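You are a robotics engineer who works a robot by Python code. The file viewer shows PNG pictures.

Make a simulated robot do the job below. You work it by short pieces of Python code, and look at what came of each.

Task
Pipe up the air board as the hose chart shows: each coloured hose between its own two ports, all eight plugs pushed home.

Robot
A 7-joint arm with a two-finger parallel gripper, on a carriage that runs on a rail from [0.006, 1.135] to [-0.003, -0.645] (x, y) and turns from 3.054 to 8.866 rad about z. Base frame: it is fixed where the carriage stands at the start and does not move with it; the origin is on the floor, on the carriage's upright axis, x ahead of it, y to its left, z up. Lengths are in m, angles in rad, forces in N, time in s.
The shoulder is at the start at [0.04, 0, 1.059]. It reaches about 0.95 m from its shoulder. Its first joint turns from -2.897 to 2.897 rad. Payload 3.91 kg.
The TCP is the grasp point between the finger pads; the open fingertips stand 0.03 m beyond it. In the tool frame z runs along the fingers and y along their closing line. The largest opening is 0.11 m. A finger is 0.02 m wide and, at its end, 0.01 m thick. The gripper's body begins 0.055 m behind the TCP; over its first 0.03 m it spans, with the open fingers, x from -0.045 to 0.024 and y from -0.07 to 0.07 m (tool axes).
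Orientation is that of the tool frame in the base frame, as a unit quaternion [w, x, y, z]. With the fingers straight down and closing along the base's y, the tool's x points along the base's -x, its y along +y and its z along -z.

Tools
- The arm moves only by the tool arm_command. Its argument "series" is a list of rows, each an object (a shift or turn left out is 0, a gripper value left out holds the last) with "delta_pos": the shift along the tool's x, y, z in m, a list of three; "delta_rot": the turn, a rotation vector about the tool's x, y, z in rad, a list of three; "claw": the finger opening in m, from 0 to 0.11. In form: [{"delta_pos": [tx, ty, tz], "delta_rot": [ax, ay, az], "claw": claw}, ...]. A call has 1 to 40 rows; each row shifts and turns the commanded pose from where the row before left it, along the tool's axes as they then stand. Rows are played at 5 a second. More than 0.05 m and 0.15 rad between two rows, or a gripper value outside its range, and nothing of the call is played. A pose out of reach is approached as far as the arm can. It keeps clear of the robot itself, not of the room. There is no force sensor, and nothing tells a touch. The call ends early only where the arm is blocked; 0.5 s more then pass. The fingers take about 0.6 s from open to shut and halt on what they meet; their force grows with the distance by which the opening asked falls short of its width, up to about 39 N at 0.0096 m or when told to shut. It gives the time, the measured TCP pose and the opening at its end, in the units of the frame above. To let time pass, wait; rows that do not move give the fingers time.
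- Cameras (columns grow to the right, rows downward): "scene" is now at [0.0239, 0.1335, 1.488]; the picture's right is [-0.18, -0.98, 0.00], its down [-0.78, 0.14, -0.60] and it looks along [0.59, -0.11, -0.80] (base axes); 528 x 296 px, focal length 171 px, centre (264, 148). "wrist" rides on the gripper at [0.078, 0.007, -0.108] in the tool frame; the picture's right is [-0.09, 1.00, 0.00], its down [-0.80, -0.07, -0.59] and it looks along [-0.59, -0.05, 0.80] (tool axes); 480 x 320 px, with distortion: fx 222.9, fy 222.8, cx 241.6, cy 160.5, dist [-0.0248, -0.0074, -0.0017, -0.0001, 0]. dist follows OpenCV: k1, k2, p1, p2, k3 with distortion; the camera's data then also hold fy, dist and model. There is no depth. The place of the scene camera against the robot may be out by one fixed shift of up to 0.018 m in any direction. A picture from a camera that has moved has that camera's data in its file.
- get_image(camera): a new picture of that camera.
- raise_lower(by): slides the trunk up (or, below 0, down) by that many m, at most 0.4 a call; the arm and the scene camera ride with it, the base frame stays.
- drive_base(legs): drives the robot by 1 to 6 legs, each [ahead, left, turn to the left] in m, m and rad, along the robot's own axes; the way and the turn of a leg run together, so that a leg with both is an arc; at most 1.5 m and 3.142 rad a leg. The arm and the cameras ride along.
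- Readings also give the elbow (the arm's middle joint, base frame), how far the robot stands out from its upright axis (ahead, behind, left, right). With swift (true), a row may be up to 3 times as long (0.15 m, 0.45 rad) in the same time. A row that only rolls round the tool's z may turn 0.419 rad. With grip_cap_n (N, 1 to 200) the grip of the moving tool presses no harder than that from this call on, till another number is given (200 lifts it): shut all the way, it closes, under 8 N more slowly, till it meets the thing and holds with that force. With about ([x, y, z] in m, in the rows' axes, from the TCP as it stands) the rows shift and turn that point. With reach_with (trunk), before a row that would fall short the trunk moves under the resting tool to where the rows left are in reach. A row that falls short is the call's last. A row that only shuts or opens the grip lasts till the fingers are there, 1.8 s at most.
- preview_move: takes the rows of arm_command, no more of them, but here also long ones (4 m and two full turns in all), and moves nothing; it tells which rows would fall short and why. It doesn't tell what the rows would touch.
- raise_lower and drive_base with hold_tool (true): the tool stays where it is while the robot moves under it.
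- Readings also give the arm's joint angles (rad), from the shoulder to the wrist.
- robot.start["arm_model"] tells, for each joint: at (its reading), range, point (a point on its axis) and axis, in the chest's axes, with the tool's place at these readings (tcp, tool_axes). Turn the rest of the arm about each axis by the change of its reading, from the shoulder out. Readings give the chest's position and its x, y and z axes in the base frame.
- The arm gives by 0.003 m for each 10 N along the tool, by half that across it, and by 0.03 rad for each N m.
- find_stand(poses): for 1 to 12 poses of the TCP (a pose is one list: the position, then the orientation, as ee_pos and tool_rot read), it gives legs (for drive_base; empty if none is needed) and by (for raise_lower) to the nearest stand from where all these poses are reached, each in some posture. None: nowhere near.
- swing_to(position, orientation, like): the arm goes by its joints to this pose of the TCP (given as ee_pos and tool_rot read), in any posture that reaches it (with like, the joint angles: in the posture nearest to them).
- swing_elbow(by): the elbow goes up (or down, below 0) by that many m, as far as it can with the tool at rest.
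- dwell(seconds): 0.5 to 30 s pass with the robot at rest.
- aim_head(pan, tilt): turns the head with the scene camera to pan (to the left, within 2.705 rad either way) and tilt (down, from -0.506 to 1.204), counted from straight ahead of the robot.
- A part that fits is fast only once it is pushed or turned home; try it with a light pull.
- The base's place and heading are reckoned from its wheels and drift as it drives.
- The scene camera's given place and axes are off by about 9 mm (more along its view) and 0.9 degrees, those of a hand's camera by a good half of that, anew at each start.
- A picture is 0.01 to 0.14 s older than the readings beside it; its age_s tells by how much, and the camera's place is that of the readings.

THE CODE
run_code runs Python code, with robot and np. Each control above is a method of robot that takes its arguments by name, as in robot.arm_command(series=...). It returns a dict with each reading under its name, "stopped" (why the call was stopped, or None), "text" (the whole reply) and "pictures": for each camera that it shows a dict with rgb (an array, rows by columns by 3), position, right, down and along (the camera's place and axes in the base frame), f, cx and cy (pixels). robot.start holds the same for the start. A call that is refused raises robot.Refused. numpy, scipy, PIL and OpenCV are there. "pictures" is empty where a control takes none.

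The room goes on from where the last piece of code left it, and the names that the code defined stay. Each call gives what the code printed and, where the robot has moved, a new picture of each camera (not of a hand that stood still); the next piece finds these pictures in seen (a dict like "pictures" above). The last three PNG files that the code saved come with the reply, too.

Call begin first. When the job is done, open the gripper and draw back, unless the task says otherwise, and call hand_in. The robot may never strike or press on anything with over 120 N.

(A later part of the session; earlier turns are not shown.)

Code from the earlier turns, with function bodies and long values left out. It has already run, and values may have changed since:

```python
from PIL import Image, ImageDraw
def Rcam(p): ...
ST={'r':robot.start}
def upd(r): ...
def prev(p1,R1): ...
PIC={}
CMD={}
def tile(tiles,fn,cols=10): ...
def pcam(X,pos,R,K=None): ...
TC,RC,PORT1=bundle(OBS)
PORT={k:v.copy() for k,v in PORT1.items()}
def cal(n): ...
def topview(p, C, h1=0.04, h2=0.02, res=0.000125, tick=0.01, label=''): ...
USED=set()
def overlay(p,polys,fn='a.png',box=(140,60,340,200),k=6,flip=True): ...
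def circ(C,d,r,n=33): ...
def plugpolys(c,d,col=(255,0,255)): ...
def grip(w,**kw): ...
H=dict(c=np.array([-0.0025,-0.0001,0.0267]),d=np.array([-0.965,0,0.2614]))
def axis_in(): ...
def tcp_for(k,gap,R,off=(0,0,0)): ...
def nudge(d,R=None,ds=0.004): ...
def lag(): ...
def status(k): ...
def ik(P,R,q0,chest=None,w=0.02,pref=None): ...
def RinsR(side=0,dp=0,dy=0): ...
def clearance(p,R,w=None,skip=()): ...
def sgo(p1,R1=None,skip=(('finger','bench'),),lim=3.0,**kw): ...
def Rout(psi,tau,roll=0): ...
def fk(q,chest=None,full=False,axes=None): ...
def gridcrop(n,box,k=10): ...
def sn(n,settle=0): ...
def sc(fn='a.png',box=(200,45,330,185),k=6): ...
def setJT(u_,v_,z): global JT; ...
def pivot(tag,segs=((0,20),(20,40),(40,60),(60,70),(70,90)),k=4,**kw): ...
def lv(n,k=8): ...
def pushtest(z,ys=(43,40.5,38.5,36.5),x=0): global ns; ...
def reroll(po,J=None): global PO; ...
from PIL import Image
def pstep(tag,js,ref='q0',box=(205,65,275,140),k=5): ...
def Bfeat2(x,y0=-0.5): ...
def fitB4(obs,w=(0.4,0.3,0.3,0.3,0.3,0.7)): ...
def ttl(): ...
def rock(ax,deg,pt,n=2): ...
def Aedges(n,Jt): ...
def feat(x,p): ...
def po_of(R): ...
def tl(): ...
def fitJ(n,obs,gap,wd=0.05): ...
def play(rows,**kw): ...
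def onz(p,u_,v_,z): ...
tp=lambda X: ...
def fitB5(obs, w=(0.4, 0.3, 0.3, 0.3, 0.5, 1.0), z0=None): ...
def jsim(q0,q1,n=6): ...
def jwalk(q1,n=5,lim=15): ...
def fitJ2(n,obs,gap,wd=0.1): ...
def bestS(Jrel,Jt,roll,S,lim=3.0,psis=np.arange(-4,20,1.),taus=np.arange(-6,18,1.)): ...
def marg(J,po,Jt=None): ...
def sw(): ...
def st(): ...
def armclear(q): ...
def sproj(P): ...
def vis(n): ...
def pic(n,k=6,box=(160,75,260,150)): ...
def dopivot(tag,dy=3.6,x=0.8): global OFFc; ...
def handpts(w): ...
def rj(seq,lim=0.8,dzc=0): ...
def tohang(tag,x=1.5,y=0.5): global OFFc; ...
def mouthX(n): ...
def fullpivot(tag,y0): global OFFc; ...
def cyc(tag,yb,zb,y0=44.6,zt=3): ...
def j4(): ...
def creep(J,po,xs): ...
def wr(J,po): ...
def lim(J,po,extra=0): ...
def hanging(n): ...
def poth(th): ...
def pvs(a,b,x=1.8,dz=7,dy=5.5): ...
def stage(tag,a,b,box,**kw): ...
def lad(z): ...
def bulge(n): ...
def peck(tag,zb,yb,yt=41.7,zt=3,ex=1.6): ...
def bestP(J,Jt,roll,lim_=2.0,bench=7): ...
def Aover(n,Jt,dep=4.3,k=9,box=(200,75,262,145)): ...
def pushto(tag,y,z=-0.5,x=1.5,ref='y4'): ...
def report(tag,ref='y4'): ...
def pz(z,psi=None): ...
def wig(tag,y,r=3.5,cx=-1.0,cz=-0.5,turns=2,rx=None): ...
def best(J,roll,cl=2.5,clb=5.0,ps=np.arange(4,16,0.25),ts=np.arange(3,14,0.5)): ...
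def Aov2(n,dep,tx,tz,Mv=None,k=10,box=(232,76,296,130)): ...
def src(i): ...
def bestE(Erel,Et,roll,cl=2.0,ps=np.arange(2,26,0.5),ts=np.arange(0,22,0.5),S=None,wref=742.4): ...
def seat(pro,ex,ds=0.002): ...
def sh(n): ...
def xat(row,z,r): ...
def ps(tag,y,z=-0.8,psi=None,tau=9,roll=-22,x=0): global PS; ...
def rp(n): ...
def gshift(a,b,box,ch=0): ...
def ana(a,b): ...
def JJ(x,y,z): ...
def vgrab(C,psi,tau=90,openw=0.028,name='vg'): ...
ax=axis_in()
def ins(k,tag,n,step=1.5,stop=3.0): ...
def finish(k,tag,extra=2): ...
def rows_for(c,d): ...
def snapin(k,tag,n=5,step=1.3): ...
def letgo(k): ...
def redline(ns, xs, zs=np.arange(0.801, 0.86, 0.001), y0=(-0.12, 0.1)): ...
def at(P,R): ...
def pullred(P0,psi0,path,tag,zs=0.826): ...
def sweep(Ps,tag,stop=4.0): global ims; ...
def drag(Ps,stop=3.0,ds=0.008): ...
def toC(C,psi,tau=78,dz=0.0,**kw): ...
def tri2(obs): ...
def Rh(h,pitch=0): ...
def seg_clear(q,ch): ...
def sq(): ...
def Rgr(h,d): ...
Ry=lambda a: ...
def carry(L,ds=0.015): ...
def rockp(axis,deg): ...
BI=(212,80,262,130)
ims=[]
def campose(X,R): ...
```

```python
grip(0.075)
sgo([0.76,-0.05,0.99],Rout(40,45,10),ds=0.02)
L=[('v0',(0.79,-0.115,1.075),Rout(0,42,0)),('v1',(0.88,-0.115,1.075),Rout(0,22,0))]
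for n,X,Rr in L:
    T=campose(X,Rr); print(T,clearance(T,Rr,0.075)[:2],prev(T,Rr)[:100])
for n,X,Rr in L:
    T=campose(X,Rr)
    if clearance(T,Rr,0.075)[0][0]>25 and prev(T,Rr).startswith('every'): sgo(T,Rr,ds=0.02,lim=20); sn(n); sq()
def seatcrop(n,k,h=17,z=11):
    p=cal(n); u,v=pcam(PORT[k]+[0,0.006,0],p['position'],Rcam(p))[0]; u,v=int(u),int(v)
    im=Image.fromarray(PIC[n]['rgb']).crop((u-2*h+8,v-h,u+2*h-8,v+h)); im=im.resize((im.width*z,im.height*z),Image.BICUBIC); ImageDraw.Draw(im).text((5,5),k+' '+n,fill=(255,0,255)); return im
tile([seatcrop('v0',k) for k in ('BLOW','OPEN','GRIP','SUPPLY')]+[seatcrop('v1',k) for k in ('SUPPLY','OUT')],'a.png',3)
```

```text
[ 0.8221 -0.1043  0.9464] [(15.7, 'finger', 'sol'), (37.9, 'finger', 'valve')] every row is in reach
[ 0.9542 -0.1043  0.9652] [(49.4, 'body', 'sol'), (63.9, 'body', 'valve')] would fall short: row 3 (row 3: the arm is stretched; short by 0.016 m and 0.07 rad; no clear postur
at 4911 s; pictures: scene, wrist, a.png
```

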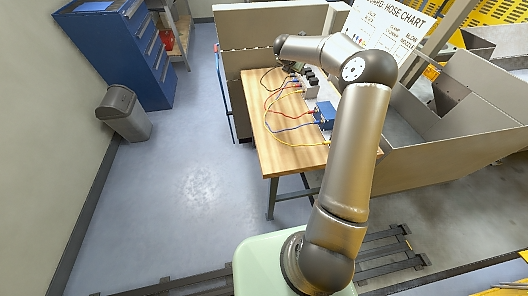

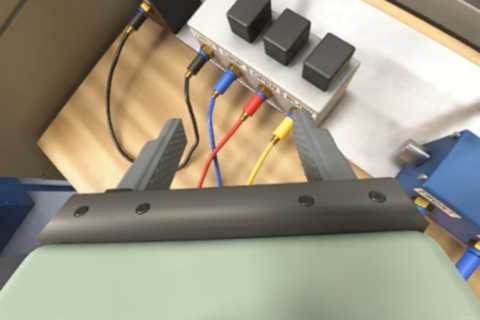

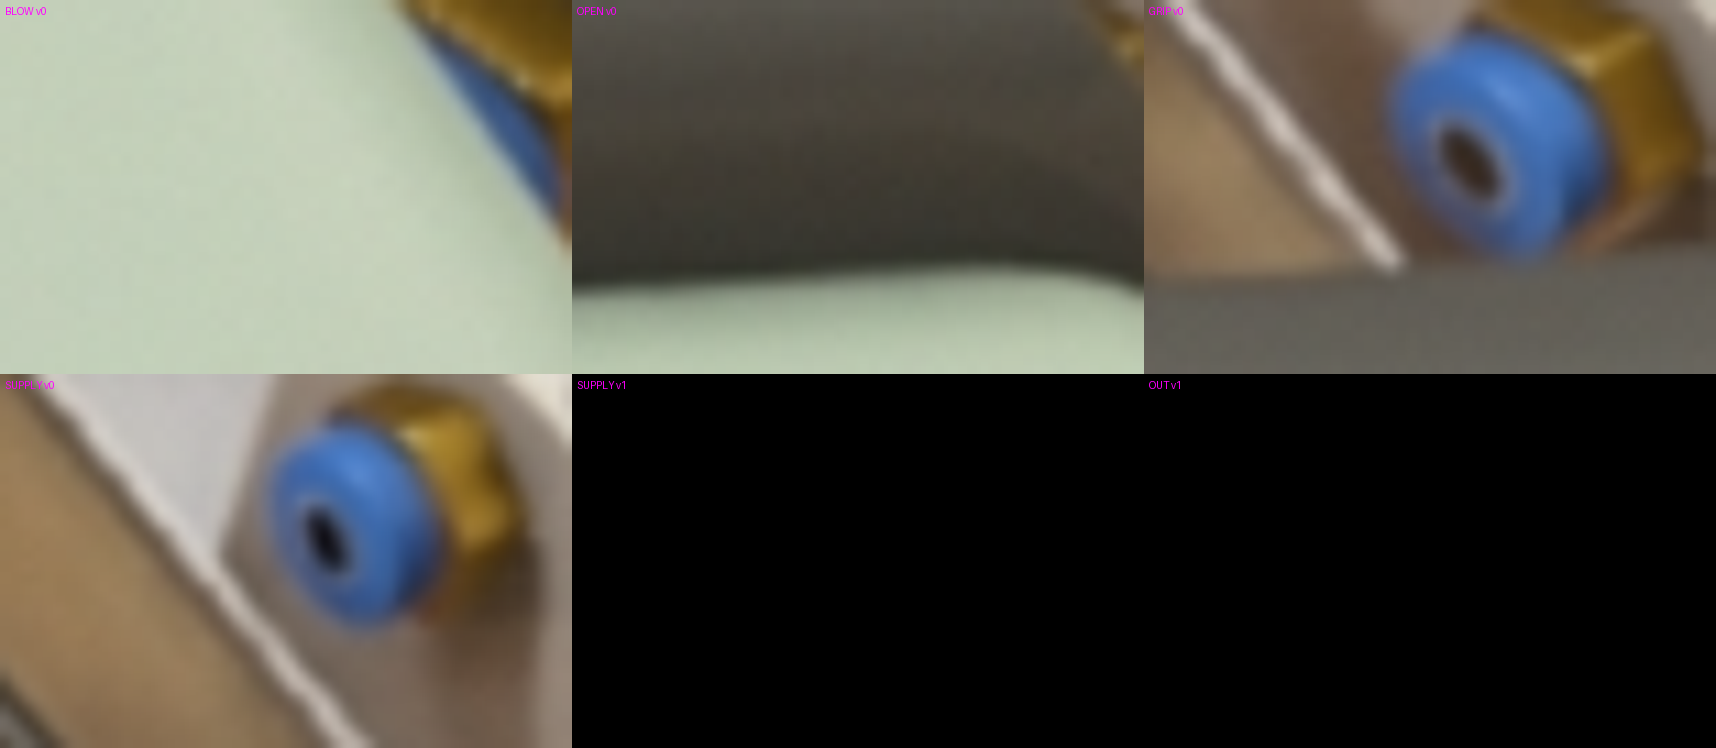

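```python
L=[('fin0',(0.78,-0.113,1.095),Rout(0,40,0)),('fin1',(0.84,-0.113,1.065),Rout(8,20,0))]
done=[]
for n,X,Rr in L:
    T=campose(X,Rr); c_=clearance(T,Rr,0.075)[0]; pv_=prev(T,Rr); print(n,T,c_,pv_[:100])
    if c_[0]>22 and pv_.startswith('every'): sgo(T,Rr,ds=0.02,lim=20); sn(n); sq(); done.append(n)
ims=[]
if 'fin0' in done: ims+=[seatcrop('fin0',k) for k in ('BLOW','OPEN','GRIP','SUPPLY')]
if 'fin1' in done: ims+=[seatcrop('fin1',k) for k in ('SUPPLY','OUT')]
tile(ims,'a.png',3)
```

```text
fin0 [ 0.8166 -0.1023  0.9676] (35.3, 'finger', 'sol') every row is in reach
q [ 0.82  1.1   1.14  1.12  1.96 -0.58  0.27] elbow [0.303, -0.1258, 1.1254] clr [0.303, 0.3, 0.206]
fin1 [ 0.9187 -0.1132  0.9578] (43.0, 'body', 'sol') every row is in reach
q [ 0.55  1.22  0.82  0.77  1.63 -0.2   0.78] elbow [0.3665, -0.0608, 1.078] clr [0.256, 0.229, 0.18]
at 4915 s; pictures: scene, wrist, a.png
```

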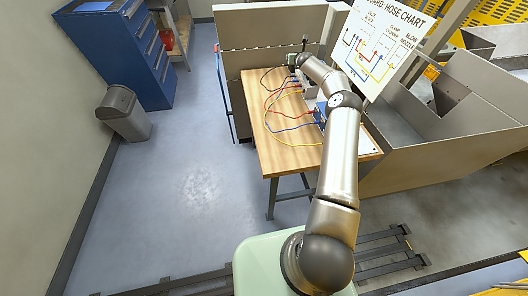

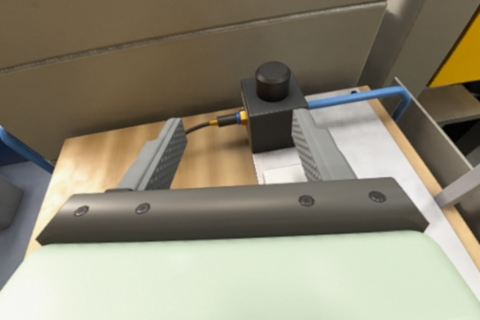

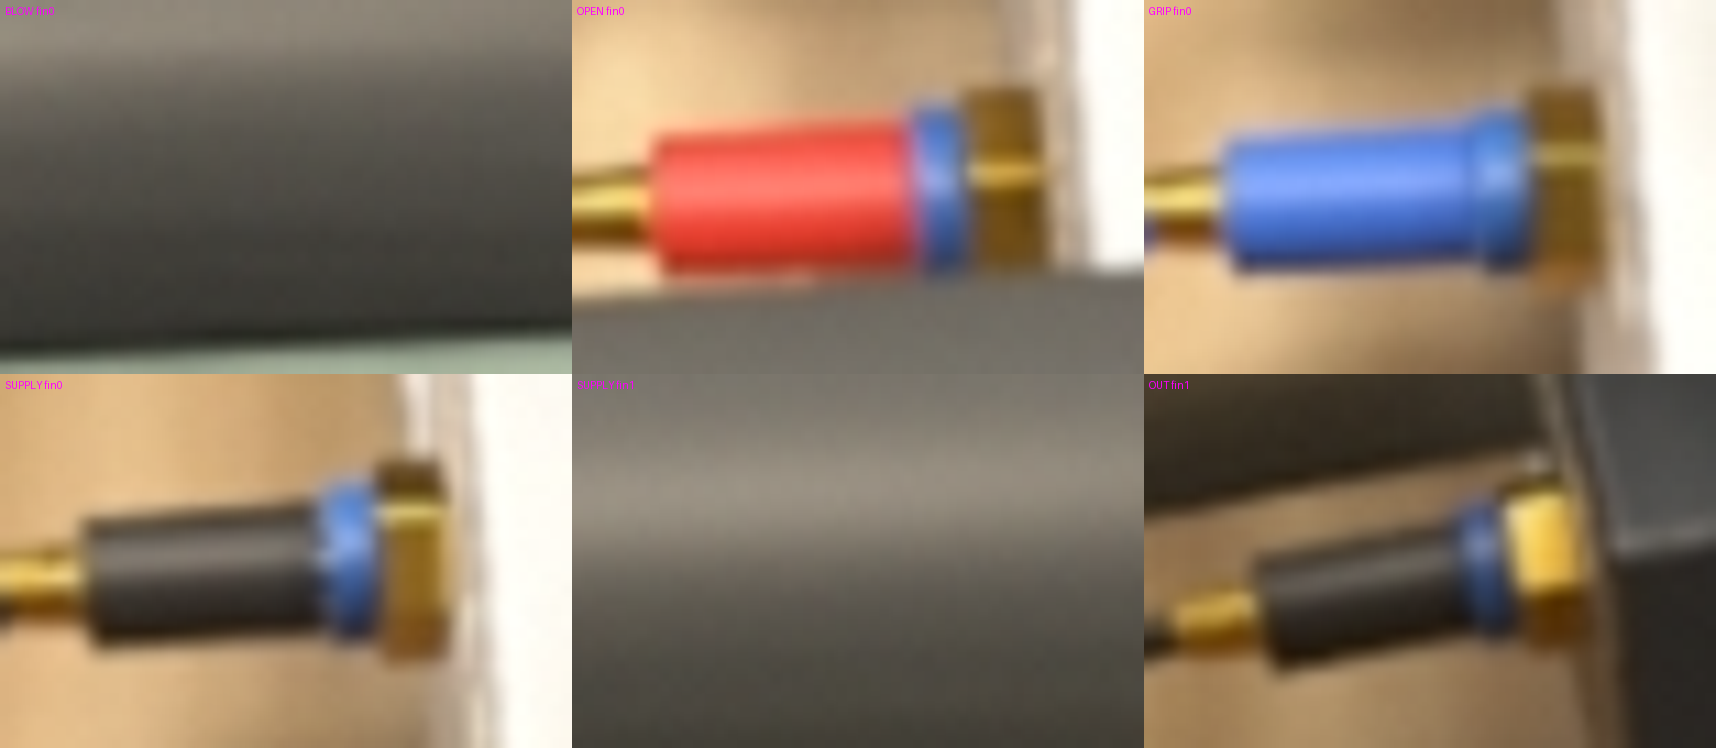

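```python
L=[('fin2',(0.71,-0.113,1.07),Rout(0,55,0)),('fin3',(0.56,-0.113,1.05),Rout(0,70,0)),('fin4',(0.44,-0.113,1.05),Rout(10,78,0))]
sgo(CMD['p']+[-0.08,0.02,0.03],Rout(5,32,0),ds=0.02,lim=20)
for n,X,Rr in L:
    T=campose(X,Rr); c_=clearance(T,Rr,0.075)[0]; pv_=prev(T,Rr); print(n,T,c_,pv_[:100])
    if n!='fin4' and c_[0]>15 and pv_.startswith('every'): sgo(T+[0,0,0.015],Rr,ds=0.02,lim=15); sn(n); sq(); done.append(n)
def rv_(n,k):
    return topview(cal(n),PORT[k]+[0,0.012,0],0.015,0.035,0.0001,tick=0.005,label=k)
ims=[rv_('fin1','OUT'),rv_('fin0','SUPPLY'),rv_('fin0','GRIP'),rv_('fin0','OPEN')]
if 'fin2' in done: ims+=[rv_('fin2','OPEN'),rv_('fin2','BLOW')]
tile(ims,'a.png',6)
```

```text
fin2 [ 0.7124 -0.1023  0.9375] (20.9, 'finger', 'sol') every row is in reach
q [ 1.    0.95  1.17  1.42  2.09 -0.74  0.3 ] elbow [0.2413, -0.1424, 1.1782] clr [0.338, 0.319, 0.2]
fin3 [ 0.528  -0.1023  0.9214] (4.8, 'finger', 'cyl') every row is in reach
fin4 [ 0.393  -0.0938  0.9271] (11.3, 'finger', 'nozzle') every row is in reach
at 4918 s; pictures: scene, wrist, a.png
```

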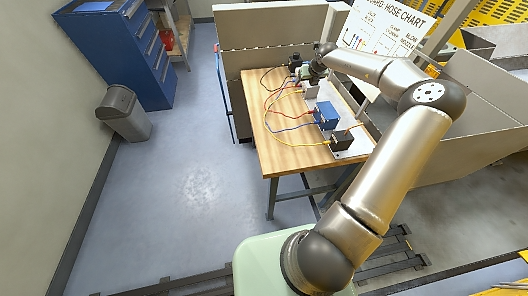

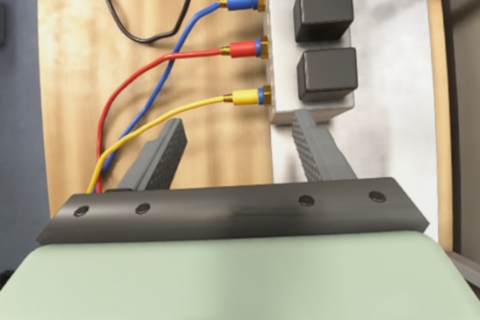

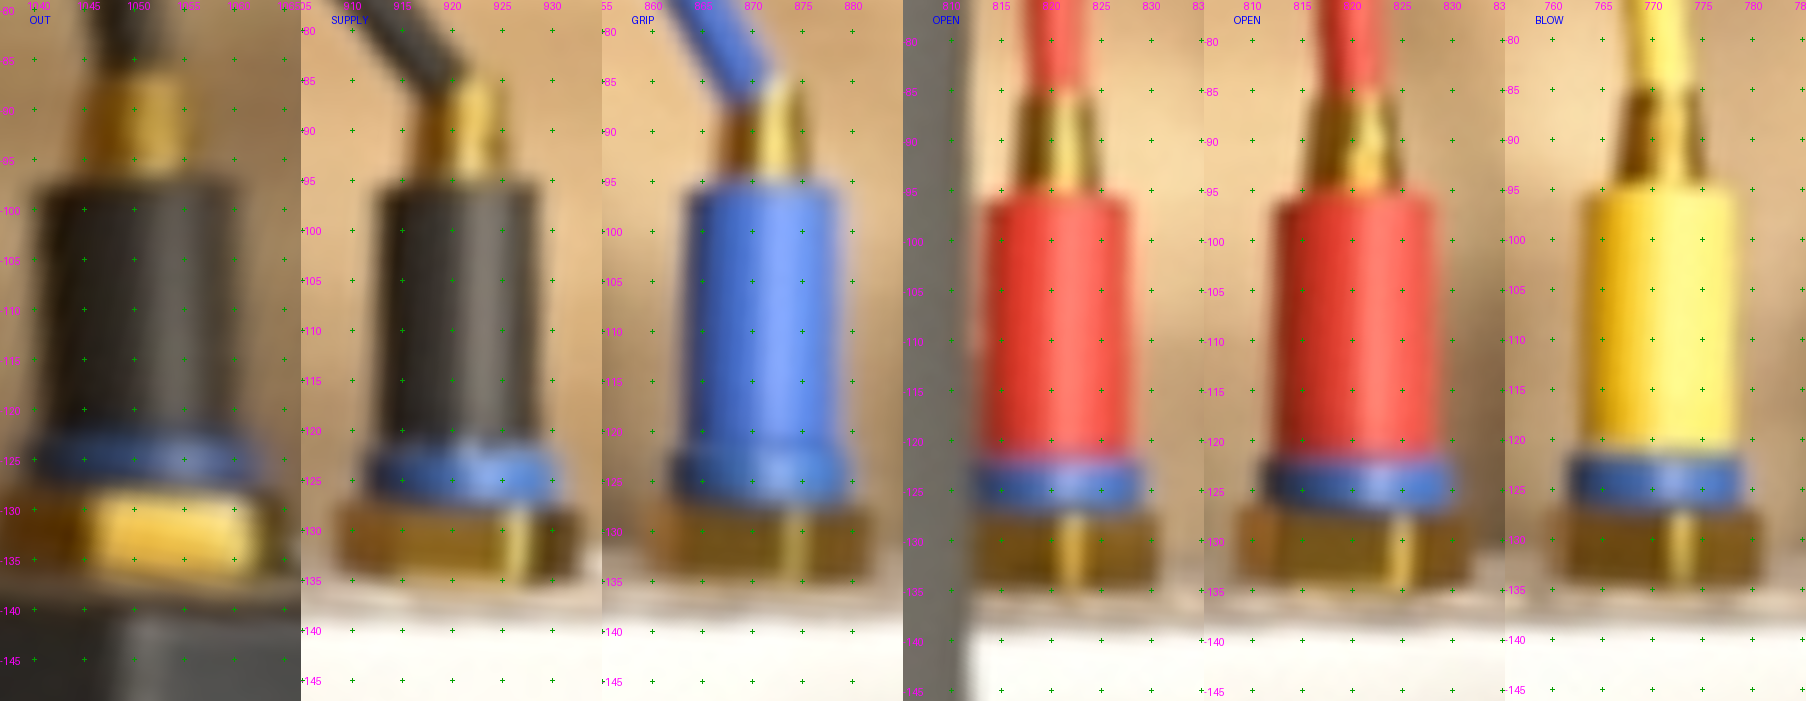

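```python
sgo([0.68,-0.04,0.98],Rout(45,55,0),ds=0.02,lim=15)
Rr=RinsR(0,dp=8)
for n,X in (('fin5',(0.57,-0.113,1.07)),('fin6',(0.45,-0.113,1.07))):
    T=campose(X,Rr); print(T,clearance(T,Rr,0.075)[0]); sgo(T,Rr,ds=0.02,lim=15); sn(n); sq()
tile([rv_('fin5','FRONT'),rv_('fin5','REAR'),rv_('fin6','INLET'),rv_('fin2','BLOW')],'a.png',4)
```

```text
[ 0.5807 -0.1082  0.9376] (30.6, 'finger', 'cyl')
q [ 0.66  0.63  0.67  1.61  2.11 -1.2   1.97] elbow [0.2504, -0.0293, 1.2568] clr [0.346, 0.311, 0.187]
[ 0.4607 -0.1082  0.9376] (30.6, 'finger', 'cyl')
q [ 0.85  0.35  0.71  2.02  2.17 -1.    2.01] elbow [0.1644, 0.0003, 1.3176] clr [0.349, 0.312, 0.188]
at 4923 s; pictures: scene, wrist, a.png
```

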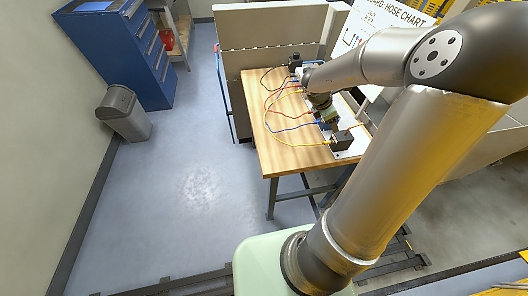

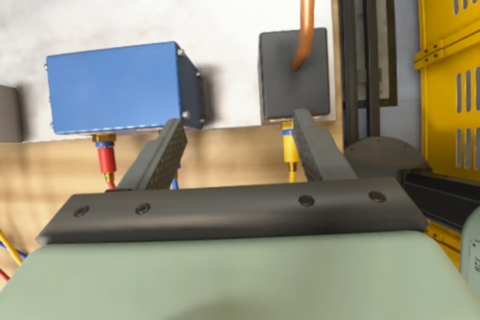

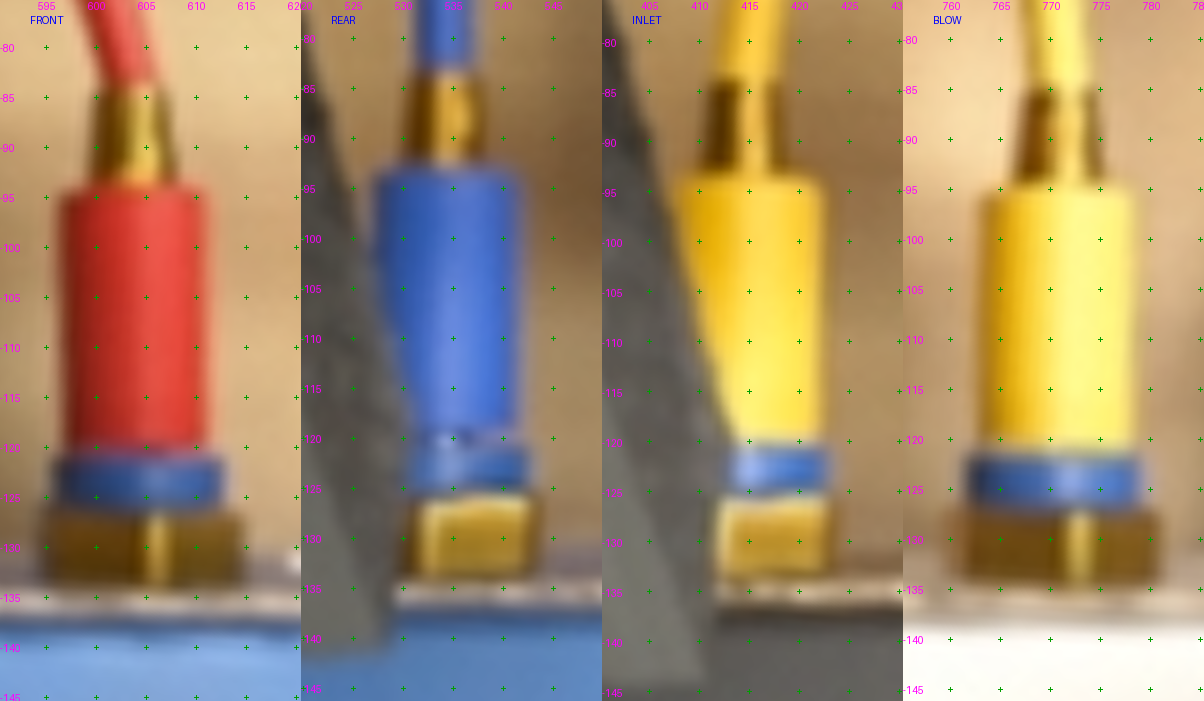

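```python
H.update(c=np.array([-0.0034,-0.0002,0.0281]),d=np.array([0.7675,0,0.641])); USED.discard('REAR')
R=RinsR(0)
sgo([0.52,-0.05,0.95],R,ds=0.02,claw=0.035,lim=15)
sgo(tcp_for('REAR',0.015,R,(0.008,0,0.035)),R,ds=0.015); sn('re0')
sgo(tcp_for('REAR',-0.003,R,(0,0,0.018)),R,ds=0.01); sn('re1'); st()
a=axis_in(); PORT['REAR']=np.array([0.5347,-0.1210,0.8499]); Cp=PORT['REAR']-a*(0.029-0.015)
tile([overlay(cal(n),plugpolys(Cp,a)+[(circ(PORT['REAR'],a,0.0085),(0,255,0))],None,box=(205,45,280,160),k=7,flip=False) for n in ('re0','re1')]+[gridcrop('re1',(205,45,280,160),7)],'a.png',3)
```

```text
J [-517.8   -5.2   -8.3] cmd [-517.4   -5.1   -8. ] po [90.5 49.9 -0.2] q [ 0.59  0.6   0.63  1.86  1.94 -1.18  2.26] sw 503.5 [0.001  0.1044 0.9688]
at 4927 s; pictures: scene, wrist, a.png
```

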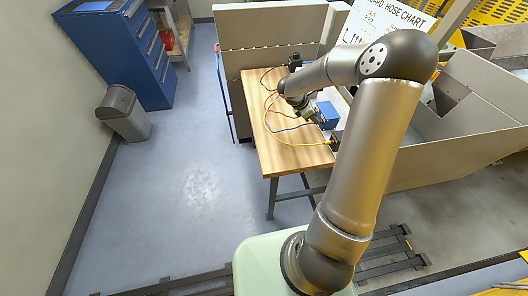

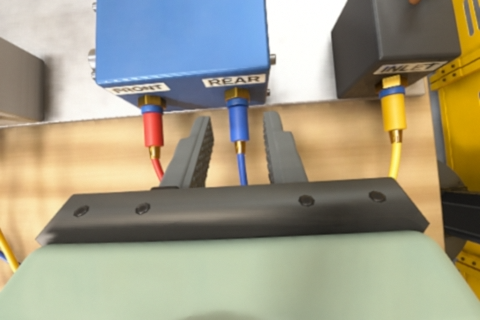

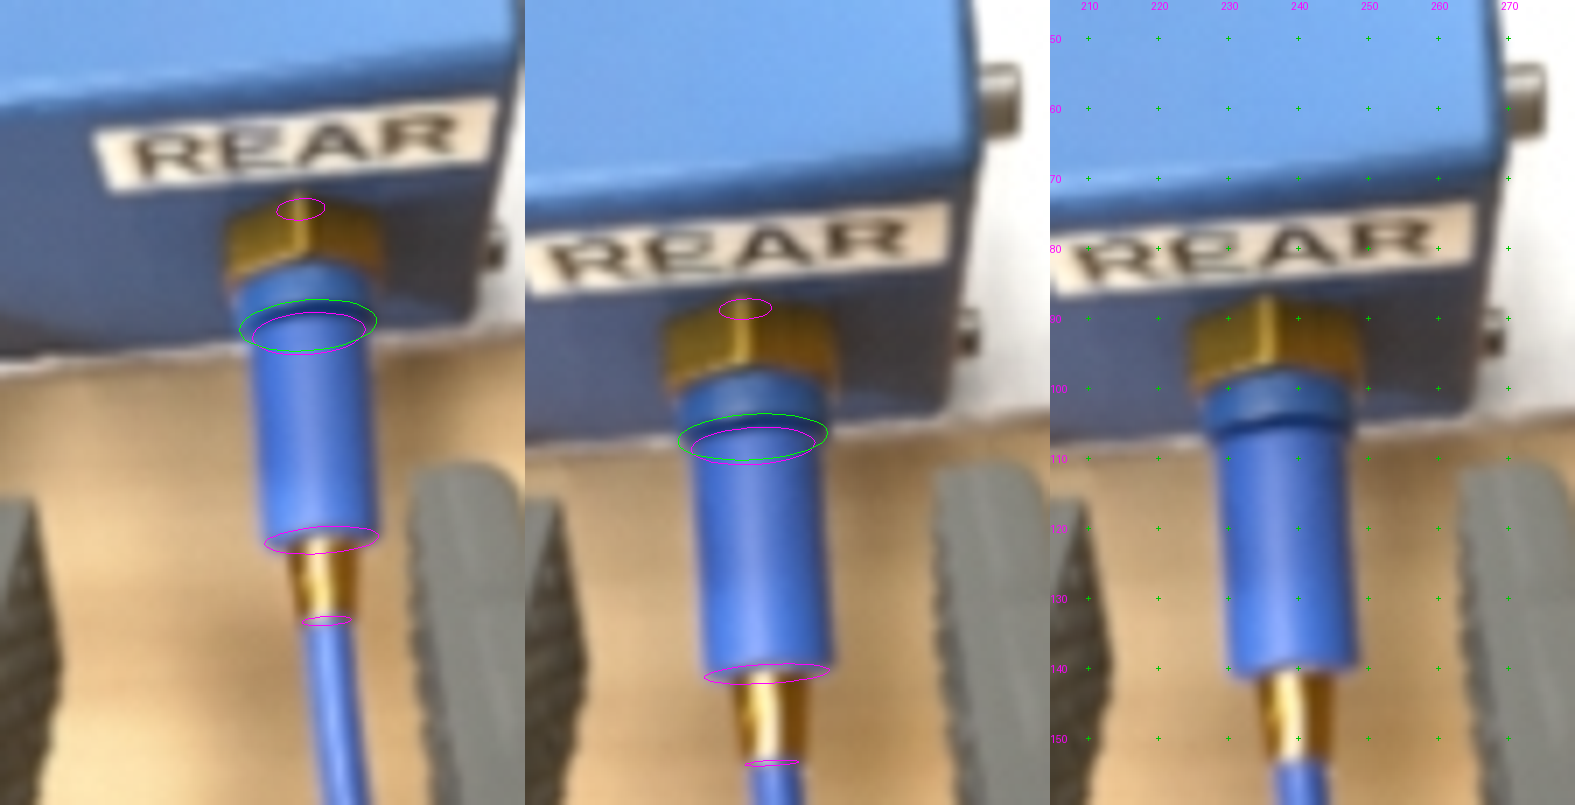

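```python
sgo(tcp_for('REAR',-0.013,R,(0,0,0.008)),R,ds=0.006,claw=0.028,skip=(('finger','cREAR'),))
T=tcp_for('REAR',-0.013,R,(0,0,-0.001)); nudge(T-CMD['p'],ds=0.003); upd(robot.dwell(seconds=0.5)); status('REAR')
grip(0.0,grip_cap_n=200); upd(robot.dwell(seconds=0.5)); sn('re2'); status('REAR')
ims=[gridcrop('re2',BI,6)]
for i in range(6):
    nudge(ax*0.0015,ds=0.002); sn('re3%d'%i); status('REAR'); ims.append(gridcrop('re3%d'%i,BI,6)); tm,tc,rv=lag()
    if (tm-tc)[1]>0.008: break
tile(ims,'b.png',4)
```

```text
tip meas [  0.8 -12.8  -0.4] cmd [ -0.1 -13.   -0.9] lag [0.8 0.3 0.6] rot [-0.18  0.04 -0.05] w 0.0281
tip meas [  0.2 -13.   -1.1] cmd [ -0.1 -13.   -0.9] lag [ 0.3  0.  -0.1] rot [ 0.34 -0.03 -0.02] w 0.0136
tip meas [  0.  -13.2  -1.1] cmd [ -0.1 -14.5  -0.9] lag [ 0.1  1.3 -0.1] rot [ 0.34 -0.03 -0.06] w 0.0136
tip meas [  0.3 -13.   -1.1] cmd [ -0.1 -16.   -0.9] lag [ 0.4  3.  -0.1] rot [ 0.6   0.05 -0.09] w 0.0136
tip meas [ -0.  -13.   -1.4] cmd [ -0.1 -17.5  -0.9] lag [ 0.   4.5 -0.4] rot [ 0.74  0.09 -0.11] w 0.0136
tip meas [  0.5 -13.5  -0.8] cmd [ -0.1 -19.   -0.9] lag [0.6 5.5 0.1] rot [1.05 0.01 0.08] w 0.0136
tip meas [ -1.1 -13.8  -0.6] cmd [ -0.1 -20.5  -0.9] lag [-1.   6.7  0.3] rot [ 1.02 -0.16  0.15] w 0.0136
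tip meas [ -0.2 -13.1  -0.3] cmd [ -0.1 -22.   -0.9] lag [-0.1  8.9  0.6] rot [ 1.06 -0.23  0.3 ] w 0.0136
at 4933 s; pictures: scene, wrist, b.png
```

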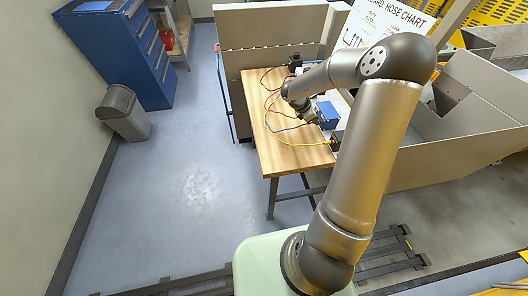

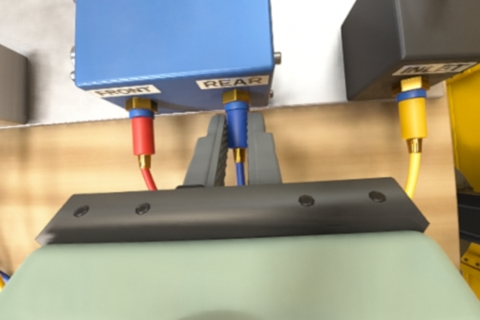

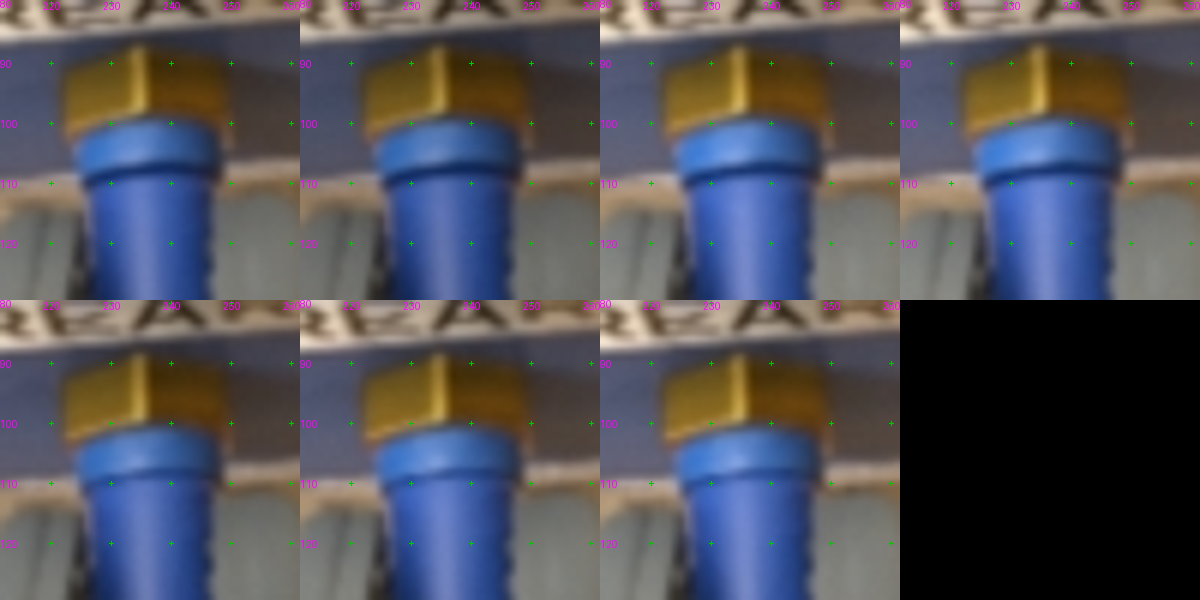

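```python
finish('REAR','re4',extra=0)
nudge(ax*0.0075,ds=0.002); sn('re5'); status('REAR'); tm,tc,rv=lag(); nudge(-ax*((tm-tc)[1]-0.001),ds=0.003); status('REAR')
letgo('REAR'); sgo(CMD['p']+[0,0,0.04],ds=0.012,claw=0.075)
Rr=RinsR(0,dp=8); sgo(campose((0.555,-0.113,1.07),Rr),Rr,ds=0.015,lim=10); sn('fin7')
tile([rv_('fin7','FRONT'),rv_('fin7','REAR'),rv_('fin5','REAR'),rv_('fin0','SUPPLY'),rv_('fin0','GRIP')],'b.png',5)
```

```text
tip meas [  0.4 -13.8  -1. ] cmd [ -0.1 -13.6  -0.9] lag [ 0.5 -0.2 -0. ] rot [ 0.28 -0.48  0.28] w 0.0136
tip meas [  0.8 -13.8  -1.3] cmd [-0.1 -9.6 -0.9] lag [ 0.8 -4.2 -0.3] rot [-0.4  -0.42  0.03] w 0.0136
tip meas [  0.1 -13.8  -1.9] cmd [ -0.1 -13.6  -0.9] lag [ 0.2 -0.2 -0.9] rot [-0.06 -0.26  0.07] w 0.0136
tip meas [  0.5 -13.7  -1.7] cmd [ -0.1 -21.1  -0.9] lag [ 0.6  7.4 -0.7] rot [ 0.75 -0.04  0.28] w 0.0136
tip meas [ -0.2 -13.8  -1.8] cmd [ -0.1 -14.7  -0.9] lag [-0.1  0.9 -0.8] rot [ 0.28 -0.08  0.17] w 0.0136
at 4944 s; pictures: scene, wrist, a.png, b.png
```

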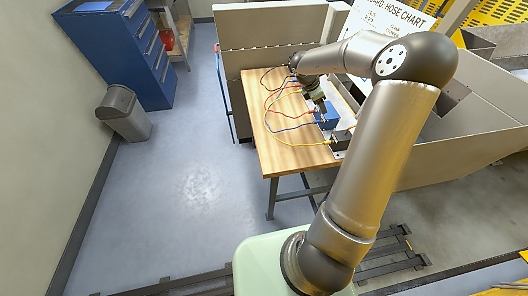

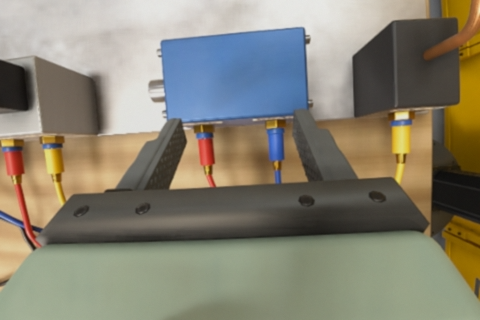

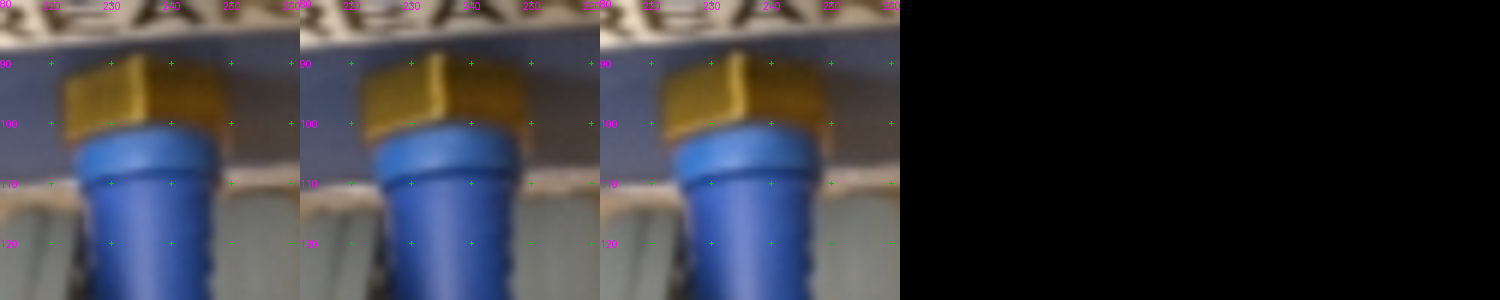

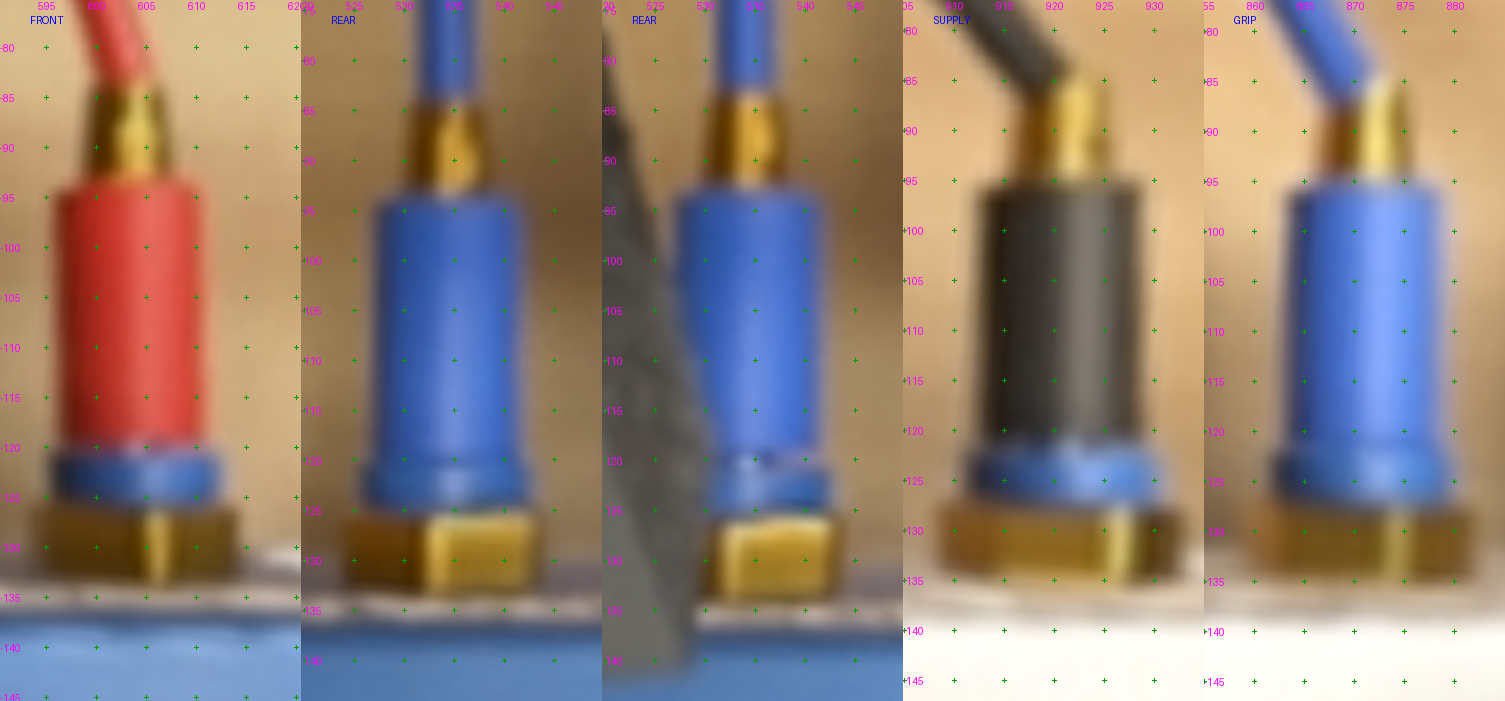

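```python
def topup(k,R,tag,mx=0.007):
    USED.discard(k)
    sgo(tcp_for(k,-0.0135,R,(0,0,0))-R[:,2]*0.012,R,ds=0.006,claw=0.028,skip=(('finger','c'+k),)); sn(tag+'a')
    T=tcp_for(k,-0.0135,R,(0,0,-0.0007)); nudge(T-CMD['p'],ds=0.003); upd(robot.dwell(seconds=0.5)); sn(tag+'b'); status(k)
    grip(0.0,grip_cap_n=200); upd(robot.dwell(seconds=0.5)); sn(tag+'c'); status(k)
    ims=[gridcrop(tag+n,BI,6) for n in 'bc']
    for i in range(6):
        nudge(ax*0.0015,ds=0.002); sn(tag+'%d'%i); status(k); ims.append(gridcrop(tag+'%d'%i,BI,6)); tm,tc,rv=lag()
        if (tm-tc)[1]>mx: break
    tm,tc,rv=lag(); nudge(-ax*((tm-tc)[1]-0.0012),ds=0.003); status(k); tile(ims,'a.png',4)
PORT['FRONT']=np.array([0.6042,-0.1212,0.8499]); R=RinsR(0); USED.discard('FRONT')
sgo([0.59,-0.05,0.94],R,ds=0.02,claw=0.035,lim=10)
sgo(tcp_for('FRONT',-0.003,R,(0,0,0.018)),R,ds=0.01); sn('fr1')
Cp=PORT['FRONT']-a*(0.029-0.0155)
overlay(cal('fr1'),plugpolys(Cp,a)+[(circ(PORT['FRONT'],a,0.0085),(0,255,0))],None,box=(205,65,280,160),k=7,flip=False).save('b.png')
USED.discard('SUPPLY'); ch=ST['r']['chest position']
for s_ in (-50,-56,-62,-68):
    Rr=RinsR(s_); Tt=tcp_for('SUPPLY',-0.014,Rr); q,e=ik(Tt,Rr,[0.1,1.0,0.13,1.05,1.94,-0.83,2.49],chest=ch); pts=fk(q,ch,full=True)[2]
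    print(s_,clearance(Tt,Rr,0.028)[:4],q.round(2),round(e,4),round(np.linalg.norm(pts[5]-pts[1]),3))
USED.add('SUPPLY')
```

```text
-50 [(-7.3, 'finger', 'pGRIP'), (6.2, 'finger', 'cSUPPLY'), (9.4, 'body', 'pOPEN'), (15.6, 'finger', 'cGRIP')] [ 0.11  1.45  0.17  0.26  1.99 -0.81  2.32] 0.0001 0.744
-56 [(-4.5, 'finger', 'pGRIP'), (5.6, 'finger', 'cSUPPLY'), (9.4, 'body', 'pOPEN'), (16.8, 'finger', 'cGRIP')] [ 0.1   1.33  0.05  0.55  1.85 -0.68  2.68] 0.0 0.733
-62 [(-4.1, 'finger', 'pGRIP'), (4.9, 'finger', 'cSUPPLY'), (9.4, 'body', 'pOPEN'), (18.2, 'finger', 'cGRIP')] [ 0.08  1.29 -0.05  0.67  1.71 -0.6   2.98] 0.0 0.723
-68 [(-3.8, 'finger', 'pGRIP'), (4.4, 'finger', 'cSUPPLY'), (9.5, 'body', 'pOPEN'), (12.5, 'cam', 'pBLOW')] [-0.19  1.41 -0.9   0.75  2.53 -0.32  2.98] 0.0 0.717
at 4947 s; pictures: scene, wrist, b.png
```

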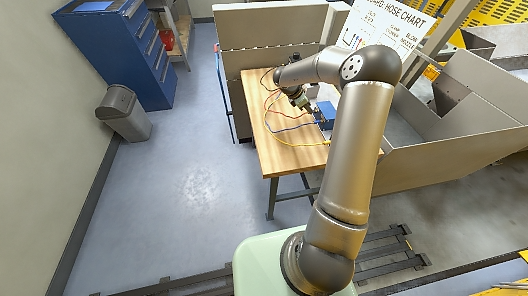

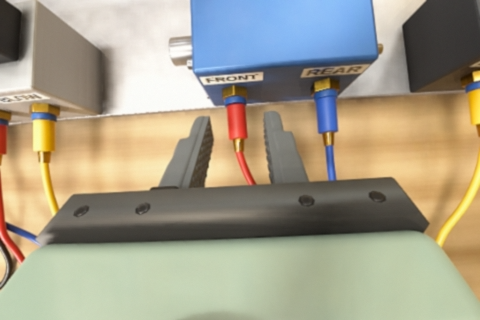

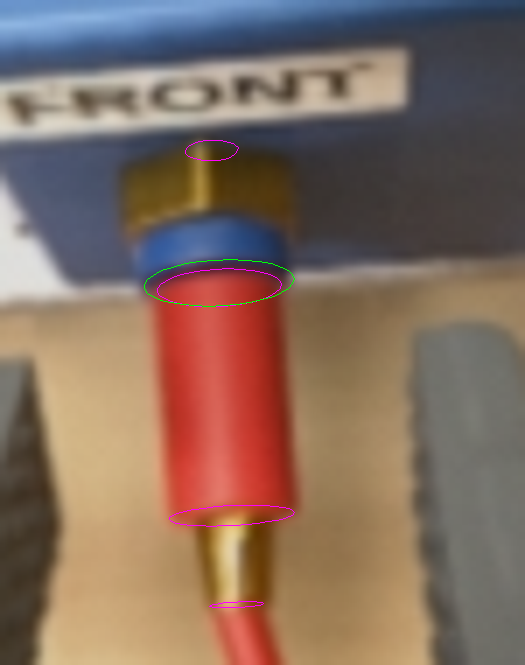

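```python
PORT['FRONT']=PORT['FRONT']+np.array([0.0003,0.0003,0])
topup('FRONT',R,'fr2')
letgo('FRONT'); sgo(CMD['p']+[0,0,0.04],ds=0.012,claw=0.075)
Rr=RinsR(0,dp=8); sgo(campose((0.555,-0.113,1.07),Rr),Rr,ds=0.015,lim=10); sn('fin8')
tile([rv_('fin8','FRONT'),rv_('fin7','FRONT'),rv_('fin8','REAR'),rv_('fin8','INLET')],'b.png',4)
```

```text
tip meas [ -0.2 -12.1  -1.3] cmd [ -0.  -13.5  -0.7] lag [-0.2  1.4 -0.6] rot [ 0.07 -0.06  0.11] w 0.0282
tip meas [ -0.2 -11.8  -0.9] cmd [ -0.  -13.5  -0.7] lag [-0.1  1.7 -0.2] rot [ 0.04 -0.08  0.19] w 0.0135
tip meas [ -0.4 -12.5  -1.3] cmd [ -0.  -15.   -0.7] lag [-0.3  2.5 -0.5] rot [ 0.23 -0.08  0.25] w 0.0135
tip meas [ -0.1 -12.4  -0.5] cmd [ -0.  -16.5  -0.7] lag [-0.   4.1  0.2] rot [ 0.32 -0.13  0.27] w 0.0135
tip meas [  0.2 -12.2  -1.5] cmd [ -0.  -18.   -0.7] lag [ 0.2  5.8 -0.8] rot [ 0.69 -0.09  0.36] w 0.0135
tip meas [  0.5 -12.9  -0.7] cmd [ -0.  -19.5  -0.7] lag [ 0.6  6.6 -0. ] rot [ 0.83 -0.02  0.37] w 0.0135
tip meas [  0.2 -14.   -0.9] cmd [ -0.  -21.   -0.7] lag [ 0.3  7.  -0.2] rot [0.96 0.09 0.27] w 0.0135
tip meas [  0.3 -13.9  -1.2] cmd [ -0.  -15.2  -0.7] lag [ 0.3  1.2 -0.5] rot [0.56 0.02 0.09] w 0.0135
at 4960 s; pictures: scene, wrist, a.png, b.png
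```

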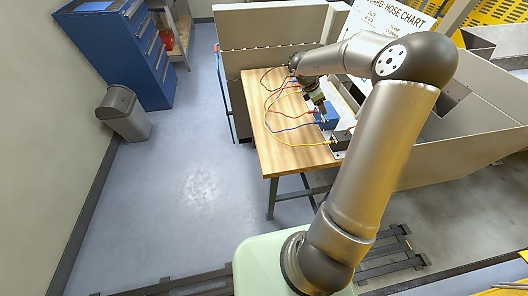

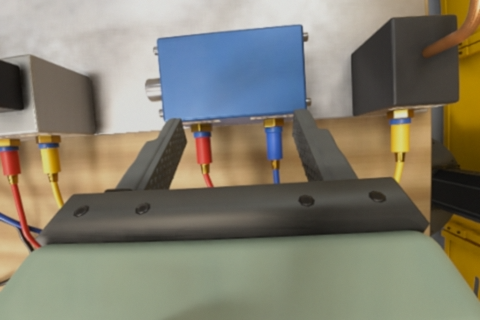

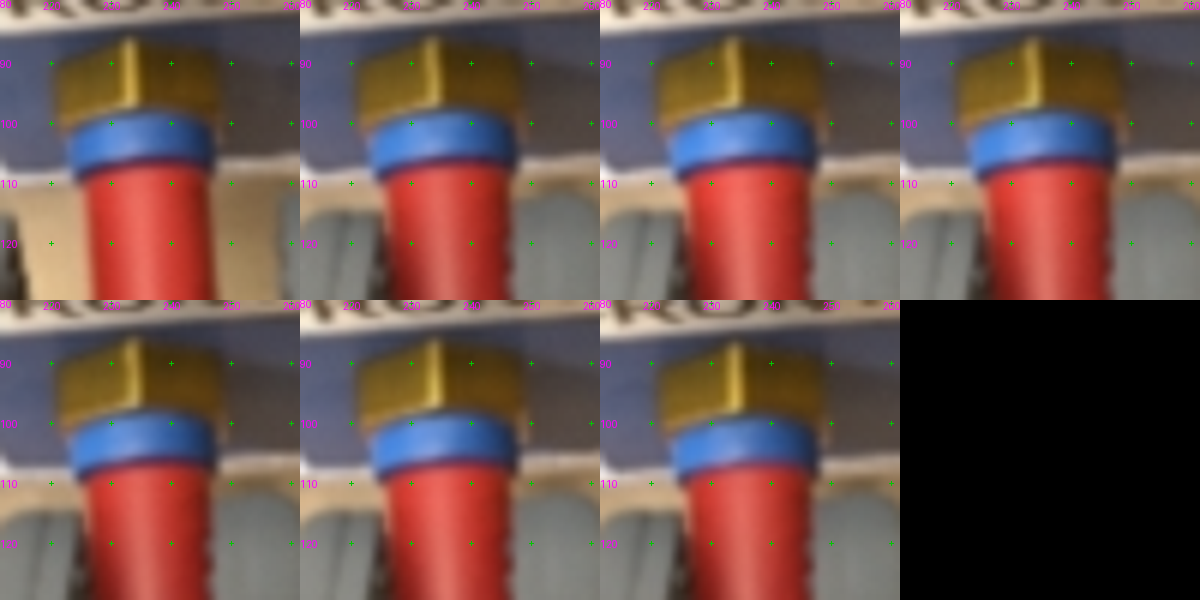

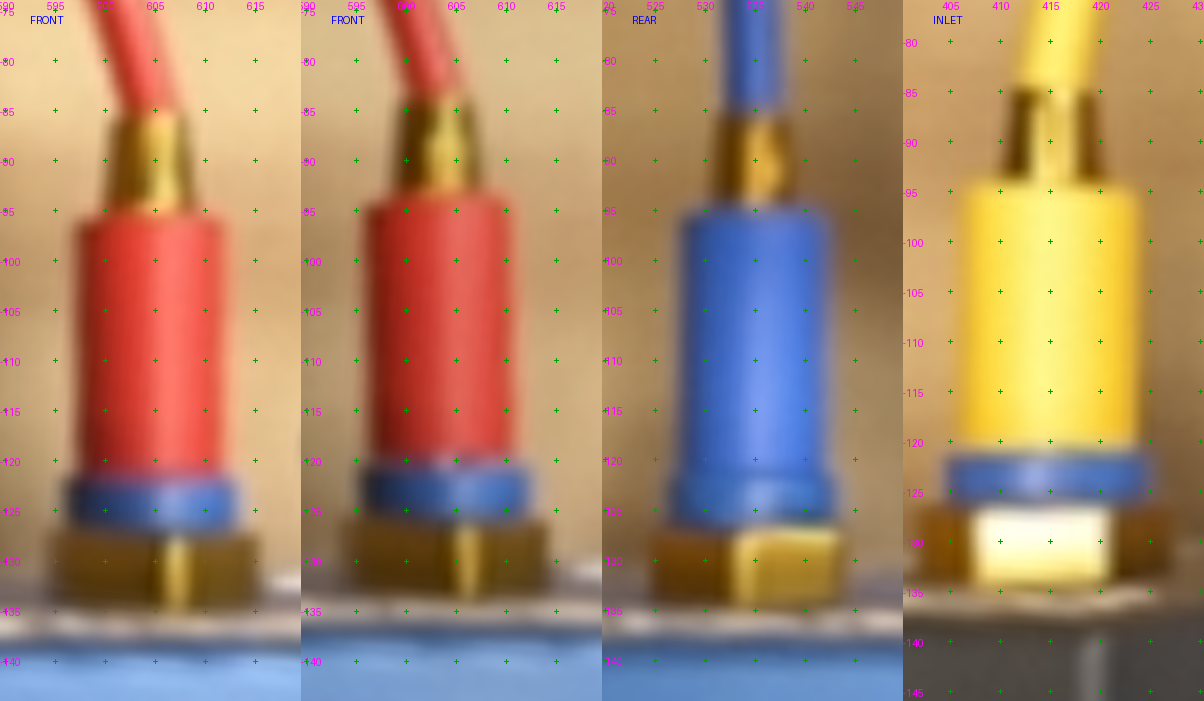

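```python
sgo([0.62,0.0,1.02],RinsR(0,dp=0),ds=0.02,claw=0.11,lim=10)
sgo([0.66,0.06,1.08],RinsR(0,dp=-5),ds=0.02,lim=30); upd(robot.dwell(seconds=10)); sn('fin9')
Image.fromarray(PIC['fin9']['rgb']).crop((0,0,480,190)).resize((1920,760),Image.BICUBIC).save('a.png')
sgo([0.55,0.36,1.12],Rout(10,70,0),ds=0.025,lim=30); sq()
r=robot.aim_head(pan=-0.55,tilt=0.62); sc('b.png',box=(120,30,400,230),k=5); print(ST['r']['grip_width'],ST['r']['head pan, tilt'])
```

```text
q [ 0.22  0.55  1.21  1.39  2.31 -1.39  1.15] elbow [0.2526, 0.0941, 1.2868] clr [0.347, 0.495, 0.418]
0.1101 [-0.213, 0.946]
at 4977 s; pictures: scene, wrist, a.png, b.png
```

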